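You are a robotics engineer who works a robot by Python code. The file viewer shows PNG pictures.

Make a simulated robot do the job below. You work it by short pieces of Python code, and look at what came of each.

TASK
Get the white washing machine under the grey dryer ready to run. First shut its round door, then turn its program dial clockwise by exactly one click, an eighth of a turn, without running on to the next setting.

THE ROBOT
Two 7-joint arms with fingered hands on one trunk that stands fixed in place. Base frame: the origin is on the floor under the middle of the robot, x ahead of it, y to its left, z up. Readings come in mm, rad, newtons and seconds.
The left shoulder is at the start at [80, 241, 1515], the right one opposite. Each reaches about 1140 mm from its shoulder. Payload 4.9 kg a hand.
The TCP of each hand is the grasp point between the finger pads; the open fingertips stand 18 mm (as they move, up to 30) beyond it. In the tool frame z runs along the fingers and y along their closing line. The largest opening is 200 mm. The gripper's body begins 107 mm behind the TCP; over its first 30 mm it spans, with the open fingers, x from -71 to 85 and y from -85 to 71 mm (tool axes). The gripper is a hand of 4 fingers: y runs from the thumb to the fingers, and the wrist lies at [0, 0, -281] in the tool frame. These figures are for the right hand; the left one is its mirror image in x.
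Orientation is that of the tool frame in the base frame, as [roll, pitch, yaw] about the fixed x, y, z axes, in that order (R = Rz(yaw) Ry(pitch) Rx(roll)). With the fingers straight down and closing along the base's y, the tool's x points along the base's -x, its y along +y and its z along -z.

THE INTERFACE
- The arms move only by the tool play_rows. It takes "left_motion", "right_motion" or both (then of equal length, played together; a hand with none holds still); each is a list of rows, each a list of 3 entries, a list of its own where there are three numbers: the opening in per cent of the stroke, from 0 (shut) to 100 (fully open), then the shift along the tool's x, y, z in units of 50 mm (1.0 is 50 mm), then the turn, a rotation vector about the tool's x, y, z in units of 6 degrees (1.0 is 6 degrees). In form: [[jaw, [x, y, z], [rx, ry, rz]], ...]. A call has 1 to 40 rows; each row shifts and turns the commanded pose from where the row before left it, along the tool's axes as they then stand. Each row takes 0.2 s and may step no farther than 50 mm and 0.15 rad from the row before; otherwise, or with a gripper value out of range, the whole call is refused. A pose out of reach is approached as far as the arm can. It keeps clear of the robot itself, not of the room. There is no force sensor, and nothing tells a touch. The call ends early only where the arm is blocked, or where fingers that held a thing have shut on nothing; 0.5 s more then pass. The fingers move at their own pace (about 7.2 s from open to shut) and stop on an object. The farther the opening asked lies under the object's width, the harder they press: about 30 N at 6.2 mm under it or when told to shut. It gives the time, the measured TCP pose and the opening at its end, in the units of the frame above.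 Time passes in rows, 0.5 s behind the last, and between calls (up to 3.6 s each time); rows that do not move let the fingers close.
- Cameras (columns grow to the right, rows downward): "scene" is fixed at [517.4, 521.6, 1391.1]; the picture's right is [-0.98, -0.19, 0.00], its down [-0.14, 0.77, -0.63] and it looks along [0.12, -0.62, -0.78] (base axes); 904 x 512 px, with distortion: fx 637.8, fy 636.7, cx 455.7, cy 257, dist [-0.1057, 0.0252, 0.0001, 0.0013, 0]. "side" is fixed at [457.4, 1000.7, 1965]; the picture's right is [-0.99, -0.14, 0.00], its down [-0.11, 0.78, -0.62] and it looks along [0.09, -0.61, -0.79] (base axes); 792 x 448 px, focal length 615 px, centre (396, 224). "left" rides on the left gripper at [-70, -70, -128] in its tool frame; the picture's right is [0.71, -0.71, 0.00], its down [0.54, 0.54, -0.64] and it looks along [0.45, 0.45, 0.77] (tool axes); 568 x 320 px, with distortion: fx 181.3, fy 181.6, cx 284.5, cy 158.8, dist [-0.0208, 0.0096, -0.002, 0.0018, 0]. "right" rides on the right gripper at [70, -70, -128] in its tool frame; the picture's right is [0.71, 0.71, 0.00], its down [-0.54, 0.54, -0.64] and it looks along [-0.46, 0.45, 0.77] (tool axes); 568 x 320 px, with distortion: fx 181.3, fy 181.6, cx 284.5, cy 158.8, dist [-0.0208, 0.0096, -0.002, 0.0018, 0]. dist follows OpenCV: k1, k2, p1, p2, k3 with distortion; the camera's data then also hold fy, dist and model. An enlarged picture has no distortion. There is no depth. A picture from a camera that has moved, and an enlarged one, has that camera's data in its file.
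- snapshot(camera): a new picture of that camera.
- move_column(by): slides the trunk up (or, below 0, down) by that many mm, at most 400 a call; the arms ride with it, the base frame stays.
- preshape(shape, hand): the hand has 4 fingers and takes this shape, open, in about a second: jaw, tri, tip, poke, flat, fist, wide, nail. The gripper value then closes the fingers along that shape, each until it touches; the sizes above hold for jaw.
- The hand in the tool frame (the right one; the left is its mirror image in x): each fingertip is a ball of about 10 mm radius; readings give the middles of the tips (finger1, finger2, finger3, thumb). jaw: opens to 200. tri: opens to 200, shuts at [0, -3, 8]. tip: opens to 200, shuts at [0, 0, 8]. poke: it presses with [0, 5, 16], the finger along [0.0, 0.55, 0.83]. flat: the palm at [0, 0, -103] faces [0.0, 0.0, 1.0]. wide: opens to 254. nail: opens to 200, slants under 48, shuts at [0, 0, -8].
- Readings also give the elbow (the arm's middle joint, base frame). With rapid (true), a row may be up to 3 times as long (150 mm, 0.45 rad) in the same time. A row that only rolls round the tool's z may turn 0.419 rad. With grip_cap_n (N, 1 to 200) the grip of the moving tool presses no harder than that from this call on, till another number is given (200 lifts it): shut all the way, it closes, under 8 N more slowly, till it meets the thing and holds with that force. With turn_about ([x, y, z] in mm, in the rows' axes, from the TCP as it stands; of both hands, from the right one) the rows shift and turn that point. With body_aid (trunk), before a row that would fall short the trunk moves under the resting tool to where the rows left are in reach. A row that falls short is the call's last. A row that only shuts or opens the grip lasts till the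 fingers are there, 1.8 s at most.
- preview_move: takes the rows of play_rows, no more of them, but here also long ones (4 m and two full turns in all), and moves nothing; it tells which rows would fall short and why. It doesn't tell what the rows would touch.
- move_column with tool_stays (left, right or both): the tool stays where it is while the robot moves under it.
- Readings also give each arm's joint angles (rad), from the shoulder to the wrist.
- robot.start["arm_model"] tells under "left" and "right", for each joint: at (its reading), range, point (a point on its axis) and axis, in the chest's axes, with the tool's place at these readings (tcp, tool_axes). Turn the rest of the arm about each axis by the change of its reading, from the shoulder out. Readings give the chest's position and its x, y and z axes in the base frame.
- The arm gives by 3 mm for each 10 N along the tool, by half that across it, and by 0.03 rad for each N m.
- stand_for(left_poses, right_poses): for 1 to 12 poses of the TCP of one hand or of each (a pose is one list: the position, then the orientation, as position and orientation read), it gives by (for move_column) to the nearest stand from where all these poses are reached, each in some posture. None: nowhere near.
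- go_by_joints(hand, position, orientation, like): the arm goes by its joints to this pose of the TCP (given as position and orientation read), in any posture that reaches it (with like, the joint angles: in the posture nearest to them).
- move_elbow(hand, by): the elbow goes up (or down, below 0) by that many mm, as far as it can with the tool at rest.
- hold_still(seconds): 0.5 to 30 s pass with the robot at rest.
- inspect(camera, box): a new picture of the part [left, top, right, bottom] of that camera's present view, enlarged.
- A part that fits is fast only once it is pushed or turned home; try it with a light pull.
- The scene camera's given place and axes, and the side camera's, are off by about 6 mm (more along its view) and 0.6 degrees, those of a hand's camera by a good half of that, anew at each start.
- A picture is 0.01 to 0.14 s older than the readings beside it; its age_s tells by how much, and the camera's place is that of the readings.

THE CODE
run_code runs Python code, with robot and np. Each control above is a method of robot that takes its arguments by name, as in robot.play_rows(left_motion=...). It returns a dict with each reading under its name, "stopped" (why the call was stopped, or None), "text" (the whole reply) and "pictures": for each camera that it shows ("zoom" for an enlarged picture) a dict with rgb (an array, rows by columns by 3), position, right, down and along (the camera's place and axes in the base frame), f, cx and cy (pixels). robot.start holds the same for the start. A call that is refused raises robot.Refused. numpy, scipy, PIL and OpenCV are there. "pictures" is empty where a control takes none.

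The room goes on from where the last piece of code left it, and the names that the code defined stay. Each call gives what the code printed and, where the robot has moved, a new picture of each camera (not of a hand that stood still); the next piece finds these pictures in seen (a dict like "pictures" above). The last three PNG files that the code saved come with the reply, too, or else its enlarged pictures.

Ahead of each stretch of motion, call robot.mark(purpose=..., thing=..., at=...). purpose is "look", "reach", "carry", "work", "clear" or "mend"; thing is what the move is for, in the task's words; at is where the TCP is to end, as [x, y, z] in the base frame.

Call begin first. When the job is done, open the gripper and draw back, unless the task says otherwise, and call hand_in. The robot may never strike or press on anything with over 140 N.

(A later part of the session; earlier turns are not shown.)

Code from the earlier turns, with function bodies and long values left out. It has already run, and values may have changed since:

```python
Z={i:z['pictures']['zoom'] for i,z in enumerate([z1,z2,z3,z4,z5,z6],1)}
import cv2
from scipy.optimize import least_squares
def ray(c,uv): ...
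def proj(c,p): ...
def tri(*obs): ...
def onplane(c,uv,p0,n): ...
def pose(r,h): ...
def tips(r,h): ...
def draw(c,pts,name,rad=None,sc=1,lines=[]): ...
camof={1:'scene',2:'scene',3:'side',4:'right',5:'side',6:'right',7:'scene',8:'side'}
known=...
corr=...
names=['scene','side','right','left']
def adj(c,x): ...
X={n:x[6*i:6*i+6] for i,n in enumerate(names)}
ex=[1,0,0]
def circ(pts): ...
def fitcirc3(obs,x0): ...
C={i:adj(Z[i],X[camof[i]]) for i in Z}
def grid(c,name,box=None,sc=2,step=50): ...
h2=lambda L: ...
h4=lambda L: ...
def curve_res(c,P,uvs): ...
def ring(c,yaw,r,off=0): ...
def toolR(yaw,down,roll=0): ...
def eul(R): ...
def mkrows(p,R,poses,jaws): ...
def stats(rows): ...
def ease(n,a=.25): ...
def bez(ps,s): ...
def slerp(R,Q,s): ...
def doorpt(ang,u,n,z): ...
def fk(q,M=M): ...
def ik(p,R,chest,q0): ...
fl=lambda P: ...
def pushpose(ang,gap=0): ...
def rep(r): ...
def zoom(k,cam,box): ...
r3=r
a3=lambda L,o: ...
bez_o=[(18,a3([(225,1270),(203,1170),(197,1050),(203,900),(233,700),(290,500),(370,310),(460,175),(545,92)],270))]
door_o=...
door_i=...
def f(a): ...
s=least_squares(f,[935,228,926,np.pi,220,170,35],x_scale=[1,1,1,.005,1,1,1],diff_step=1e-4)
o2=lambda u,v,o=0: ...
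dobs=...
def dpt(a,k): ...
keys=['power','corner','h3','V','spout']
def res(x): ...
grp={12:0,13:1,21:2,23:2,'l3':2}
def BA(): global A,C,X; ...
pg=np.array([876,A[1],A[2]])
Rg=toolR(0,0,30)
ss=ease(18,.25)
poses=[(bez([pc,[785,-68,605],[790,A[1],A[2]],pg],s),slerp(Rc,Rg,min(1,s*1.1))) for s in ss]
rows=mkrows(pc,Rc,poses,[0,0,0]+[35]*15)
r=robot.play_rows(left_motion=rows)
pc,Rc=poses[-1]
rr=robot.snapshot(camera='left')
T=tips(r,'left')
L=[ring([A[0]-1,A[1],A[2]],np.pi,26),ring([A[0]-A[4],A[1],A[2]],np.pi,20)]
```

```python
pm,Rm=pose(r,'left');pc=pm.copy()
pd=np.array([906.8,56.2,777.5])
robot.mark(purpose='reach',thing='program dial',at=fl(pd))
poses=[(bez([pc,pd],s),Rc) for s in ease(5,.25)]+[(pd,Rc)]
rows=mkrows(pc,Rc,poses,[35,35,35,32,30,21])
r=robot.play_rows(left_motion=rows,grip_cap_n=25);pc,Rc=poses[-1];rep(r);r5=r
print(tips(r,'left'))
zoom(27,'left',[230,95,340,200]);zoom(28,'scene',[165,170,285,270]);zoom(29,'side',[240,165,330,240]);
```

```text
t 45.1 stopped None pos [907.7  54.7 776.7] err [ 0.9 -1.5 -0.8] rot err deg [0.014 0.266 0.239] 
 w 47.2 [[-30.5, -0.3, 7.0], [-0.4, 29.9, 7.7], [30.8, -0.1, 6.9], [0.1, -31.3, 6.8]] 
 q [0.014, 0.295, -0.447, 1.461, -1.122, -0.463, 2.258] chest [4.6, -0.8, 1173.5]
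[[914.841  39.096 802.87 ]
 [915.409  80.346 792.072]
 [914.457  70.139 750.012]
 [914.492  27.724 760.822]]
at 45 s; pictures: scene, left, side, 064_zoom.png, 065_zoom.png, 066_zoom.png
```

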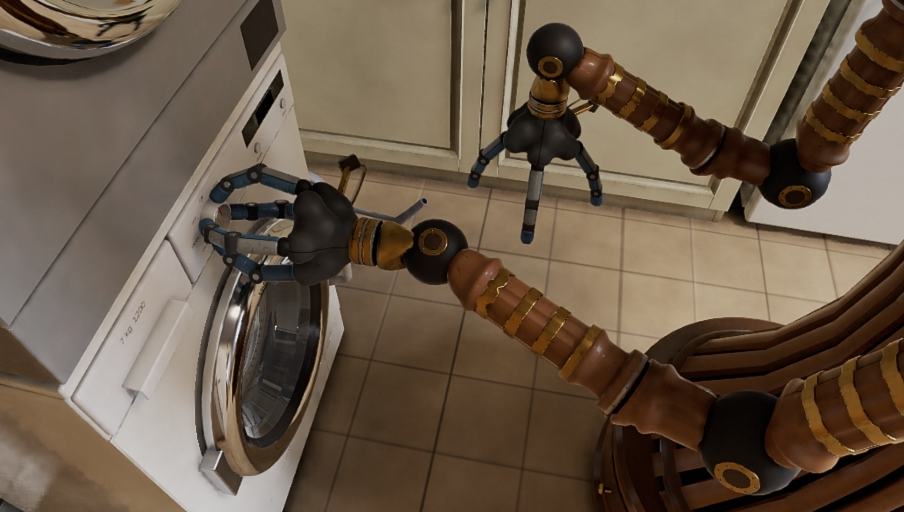

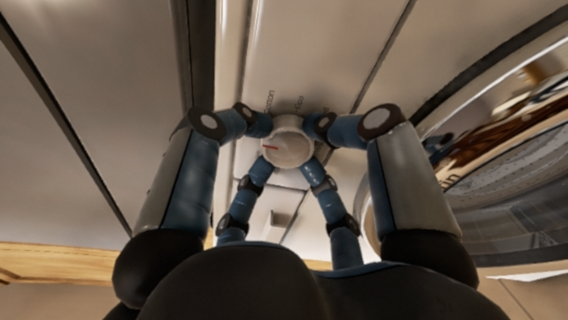

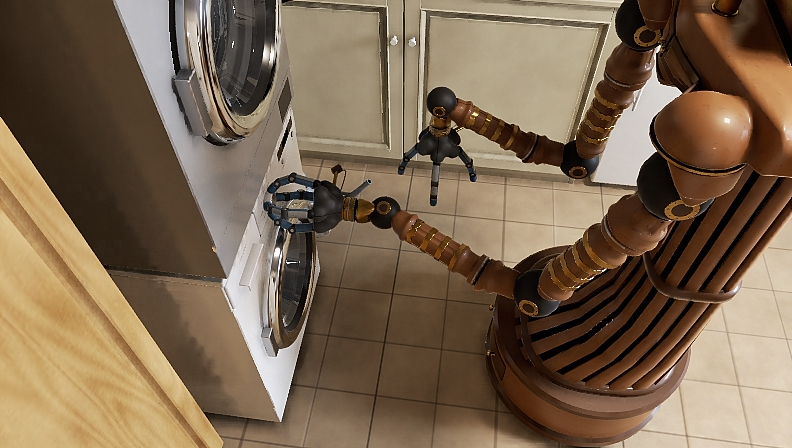

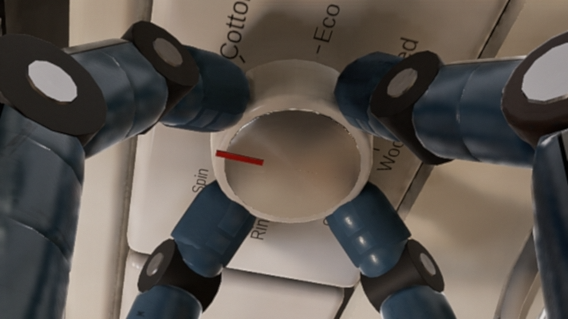

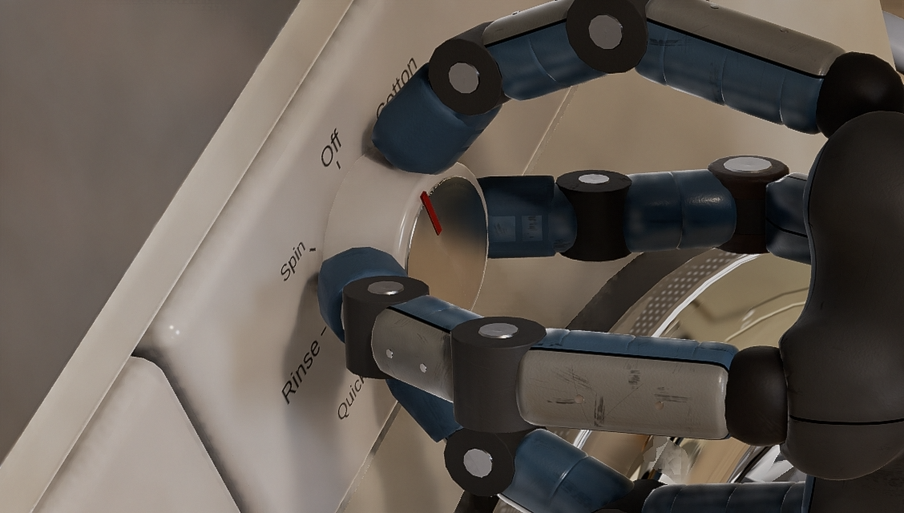

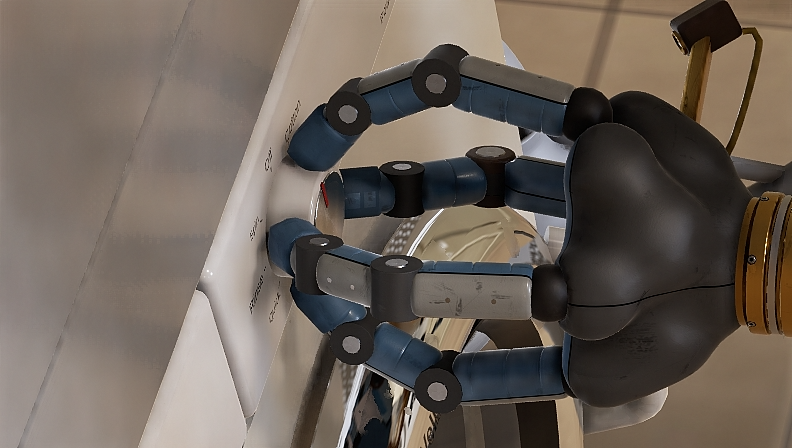

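```python
def markang(c):
    im=c['rgb'].astype(float);m=(im[...,0]>1.9*im[...,1])&(im[...,0]>1.9*im[...,2])&(im[...,0]>55)
    v,u=np.nonzero(m);P=np.array([onplane(c,(a,b),[A[0]-A[7],0,0],ex) for a,b in zip(u,v)])[:,1:]-A[1:3]
    P=P[np.linalg.norm(P,axis=1)<27];mu=P.mean(0);d=np.linalg.svd(P-mu,full_matrices=False)[2][0];d*=np.sign(d@mu)
    return len(P),round(np.degrees(np.arctan2(-mu[0],mu[1])),1),round(np.degrees(np.arctan2(-d[0],d[1])),1)
print(markang(C[27]),markang(C[28]))
robot.mark(purpose='work',thing='program dial',at=fl(pd))
poses=[(pd,toolR(0,0,30+45*s)) for s in ease(12,.25)]
r=robot.play_rows(left_motion=mkrows(pc,Rc,poses,21));pc,Rc=poses[-1];rep(r);r6=r
zoom(30,'left',[230,95,340,200]);zoom(31,'scene',[165,170,285,270])
for i in(30,31):
    try:print(markang(C[i]))
    except Exception as e:print(e)
```

```text
(286, np.float64(3.2), np.float64(0.4)) (273, np.float64(0.8), np.float64(-1.1))
t 47.9 stopped None pos [907.7  54.3 776.9] err [ 0.9 -1.9 -0.6] rot err deg [ 0.193  0.177 -0.184] 
 w 47.2 [[-30.5, -0.3, 7.0], [-0.4, 29.9, 7.7], [30.8, -0.1, 6.9], [0.1, -31.3, 6.8]] 
 q [0.084, 0.305, -0.543, 1.461, -1.121, -0.487, 1.506] chest [4.7, -0.8, 1173.6]
(195, np.float64(45.7), np.float64(45.6))
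(50, np.float64(45.9), np.float64(32.1))
at 48 s; pictures: scene, left, side, 069_zoom.png, 070_zoom.png
```

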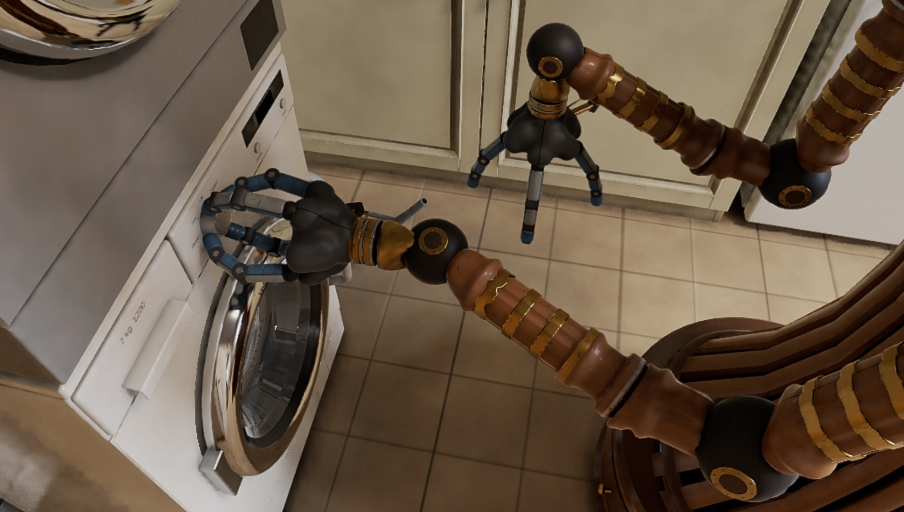

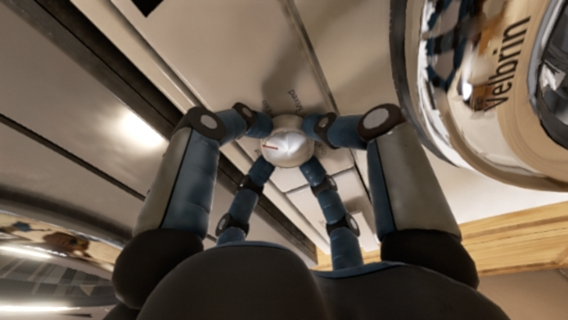

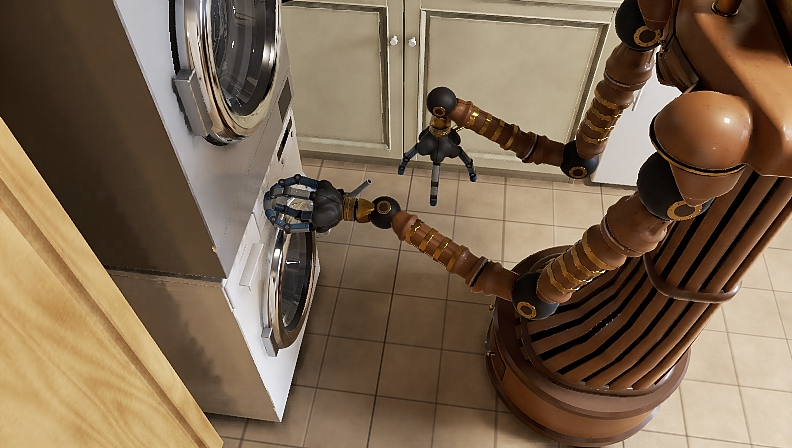

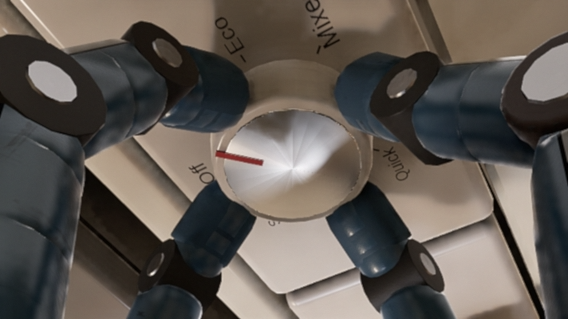

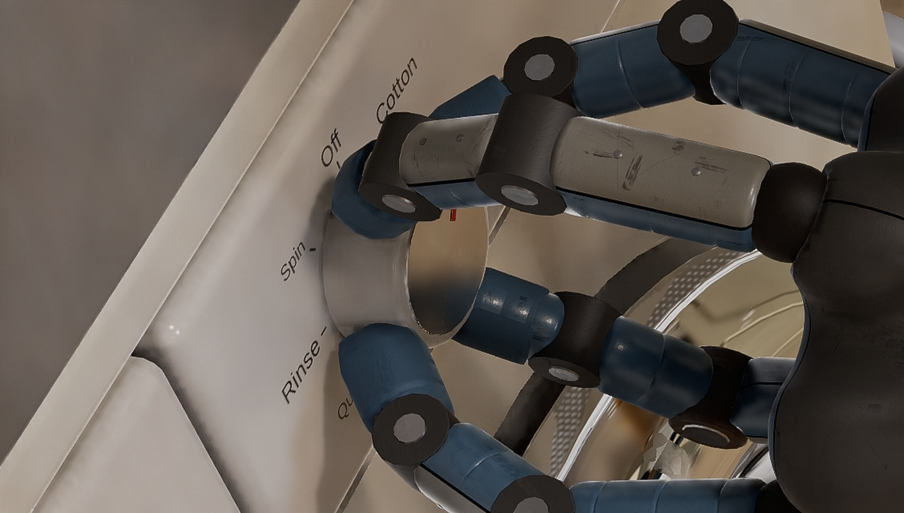

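```python
pe=pd+[-160,0,0]
robot.mark(purpose='clear',thing='program dial',at=fl(pe))
poses=[(pd,Rc)]+[(bez([pd,pe],s),Rc) for s in ease(9,.3)]
r=robot.play_rows(left_motion=mkrows(pc,Rc,poses,[34]+[60]*9));pc,Rc=poses[-1];rep(r)
zoom(32,'scene',[165,170,265,260]);zoom(33,'left',[250,45,325,105]);zoom(34,'scene',[180,200,350,505])
print(markang(C[22]),markang(C[32]))
g=lambda c:cv2.cvtColor(c['rgb'],cv2.COLOR_RGB2GRAY).astype(np.float32)
print('door shift px',cv2.phaseCorrelate(g(Z[18])[200:480,330:580],g(Z[34])[200:480,330:580]))
```

```text
t 51.2 stopped None pos [745.4  55.4 775.5] err [-1.4 -0.8 -2. ] rot err deg [-0.121  0.067 -0.069] 
 w 119.4 [[-69.8, -0.3, 8.0], [0.0, 70.5, 8.5], [69.3, 0.5, 7.9], [0.0, -70.7, 7.7]] 
 q [0.115, -0.07, -0.534, 1.857, -1.138, -0.463, 1.316] chest [2.8, -0.0, 1174.2]
(365, np.float64(0.3), np.float64(-1.8)) (375, np.float64(44.3), np.float64(42.7))
door shift px ((0.0206757056656528, 0.004362795377062412), 0.9775339081552293)
at 51 s; pictures: scene, left, side, 073_zoom.png, 074_zoom.png, 075_zoom.png
```

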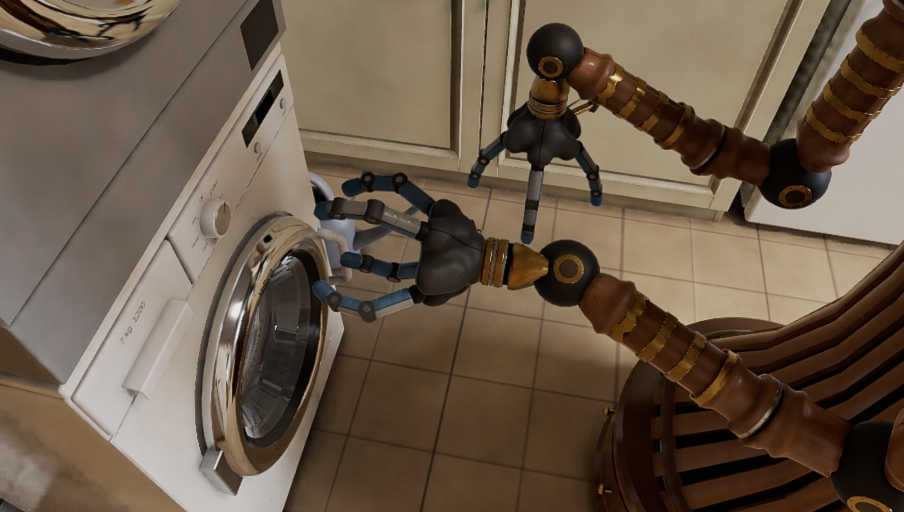

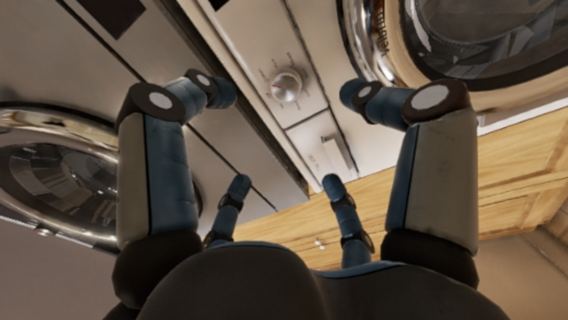

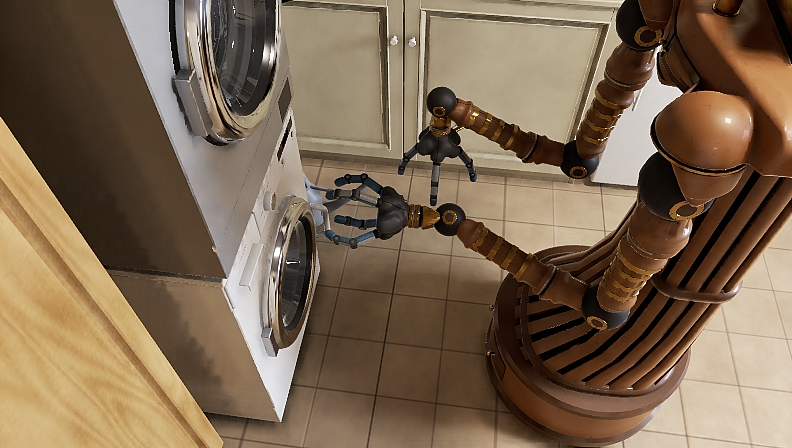

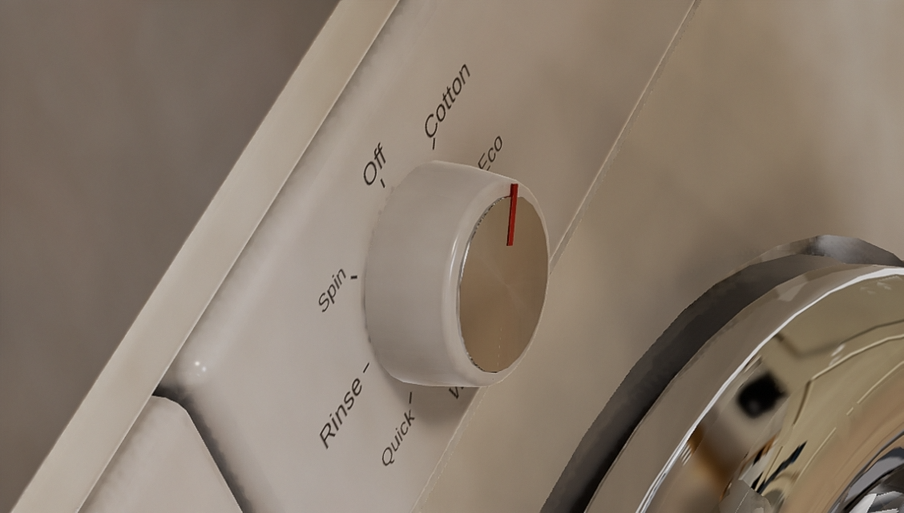

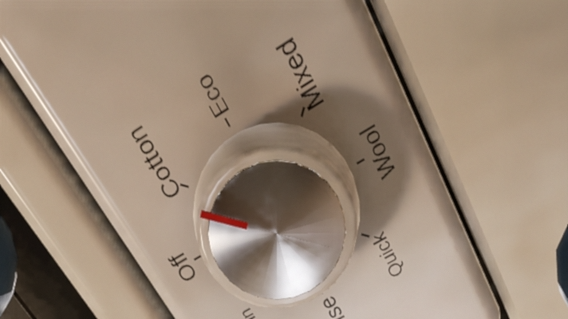

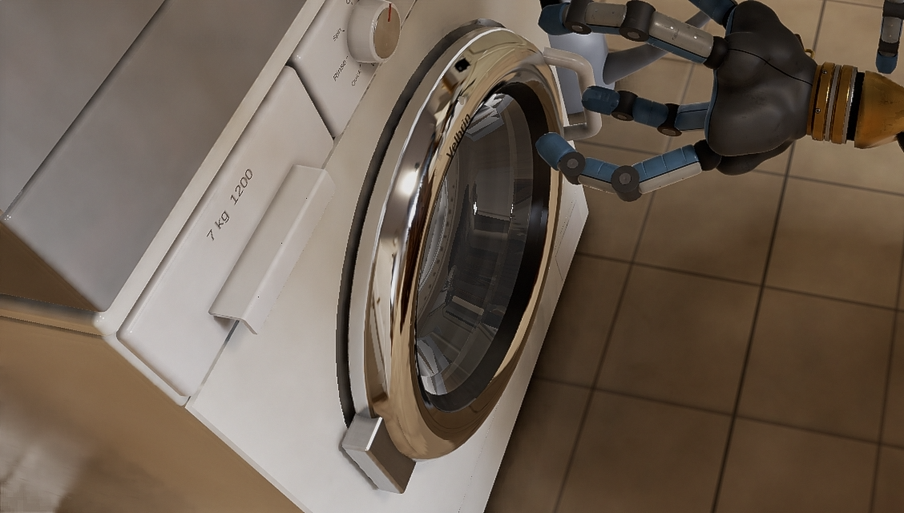

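Request:
hand_in()

```text
Handed in.
```

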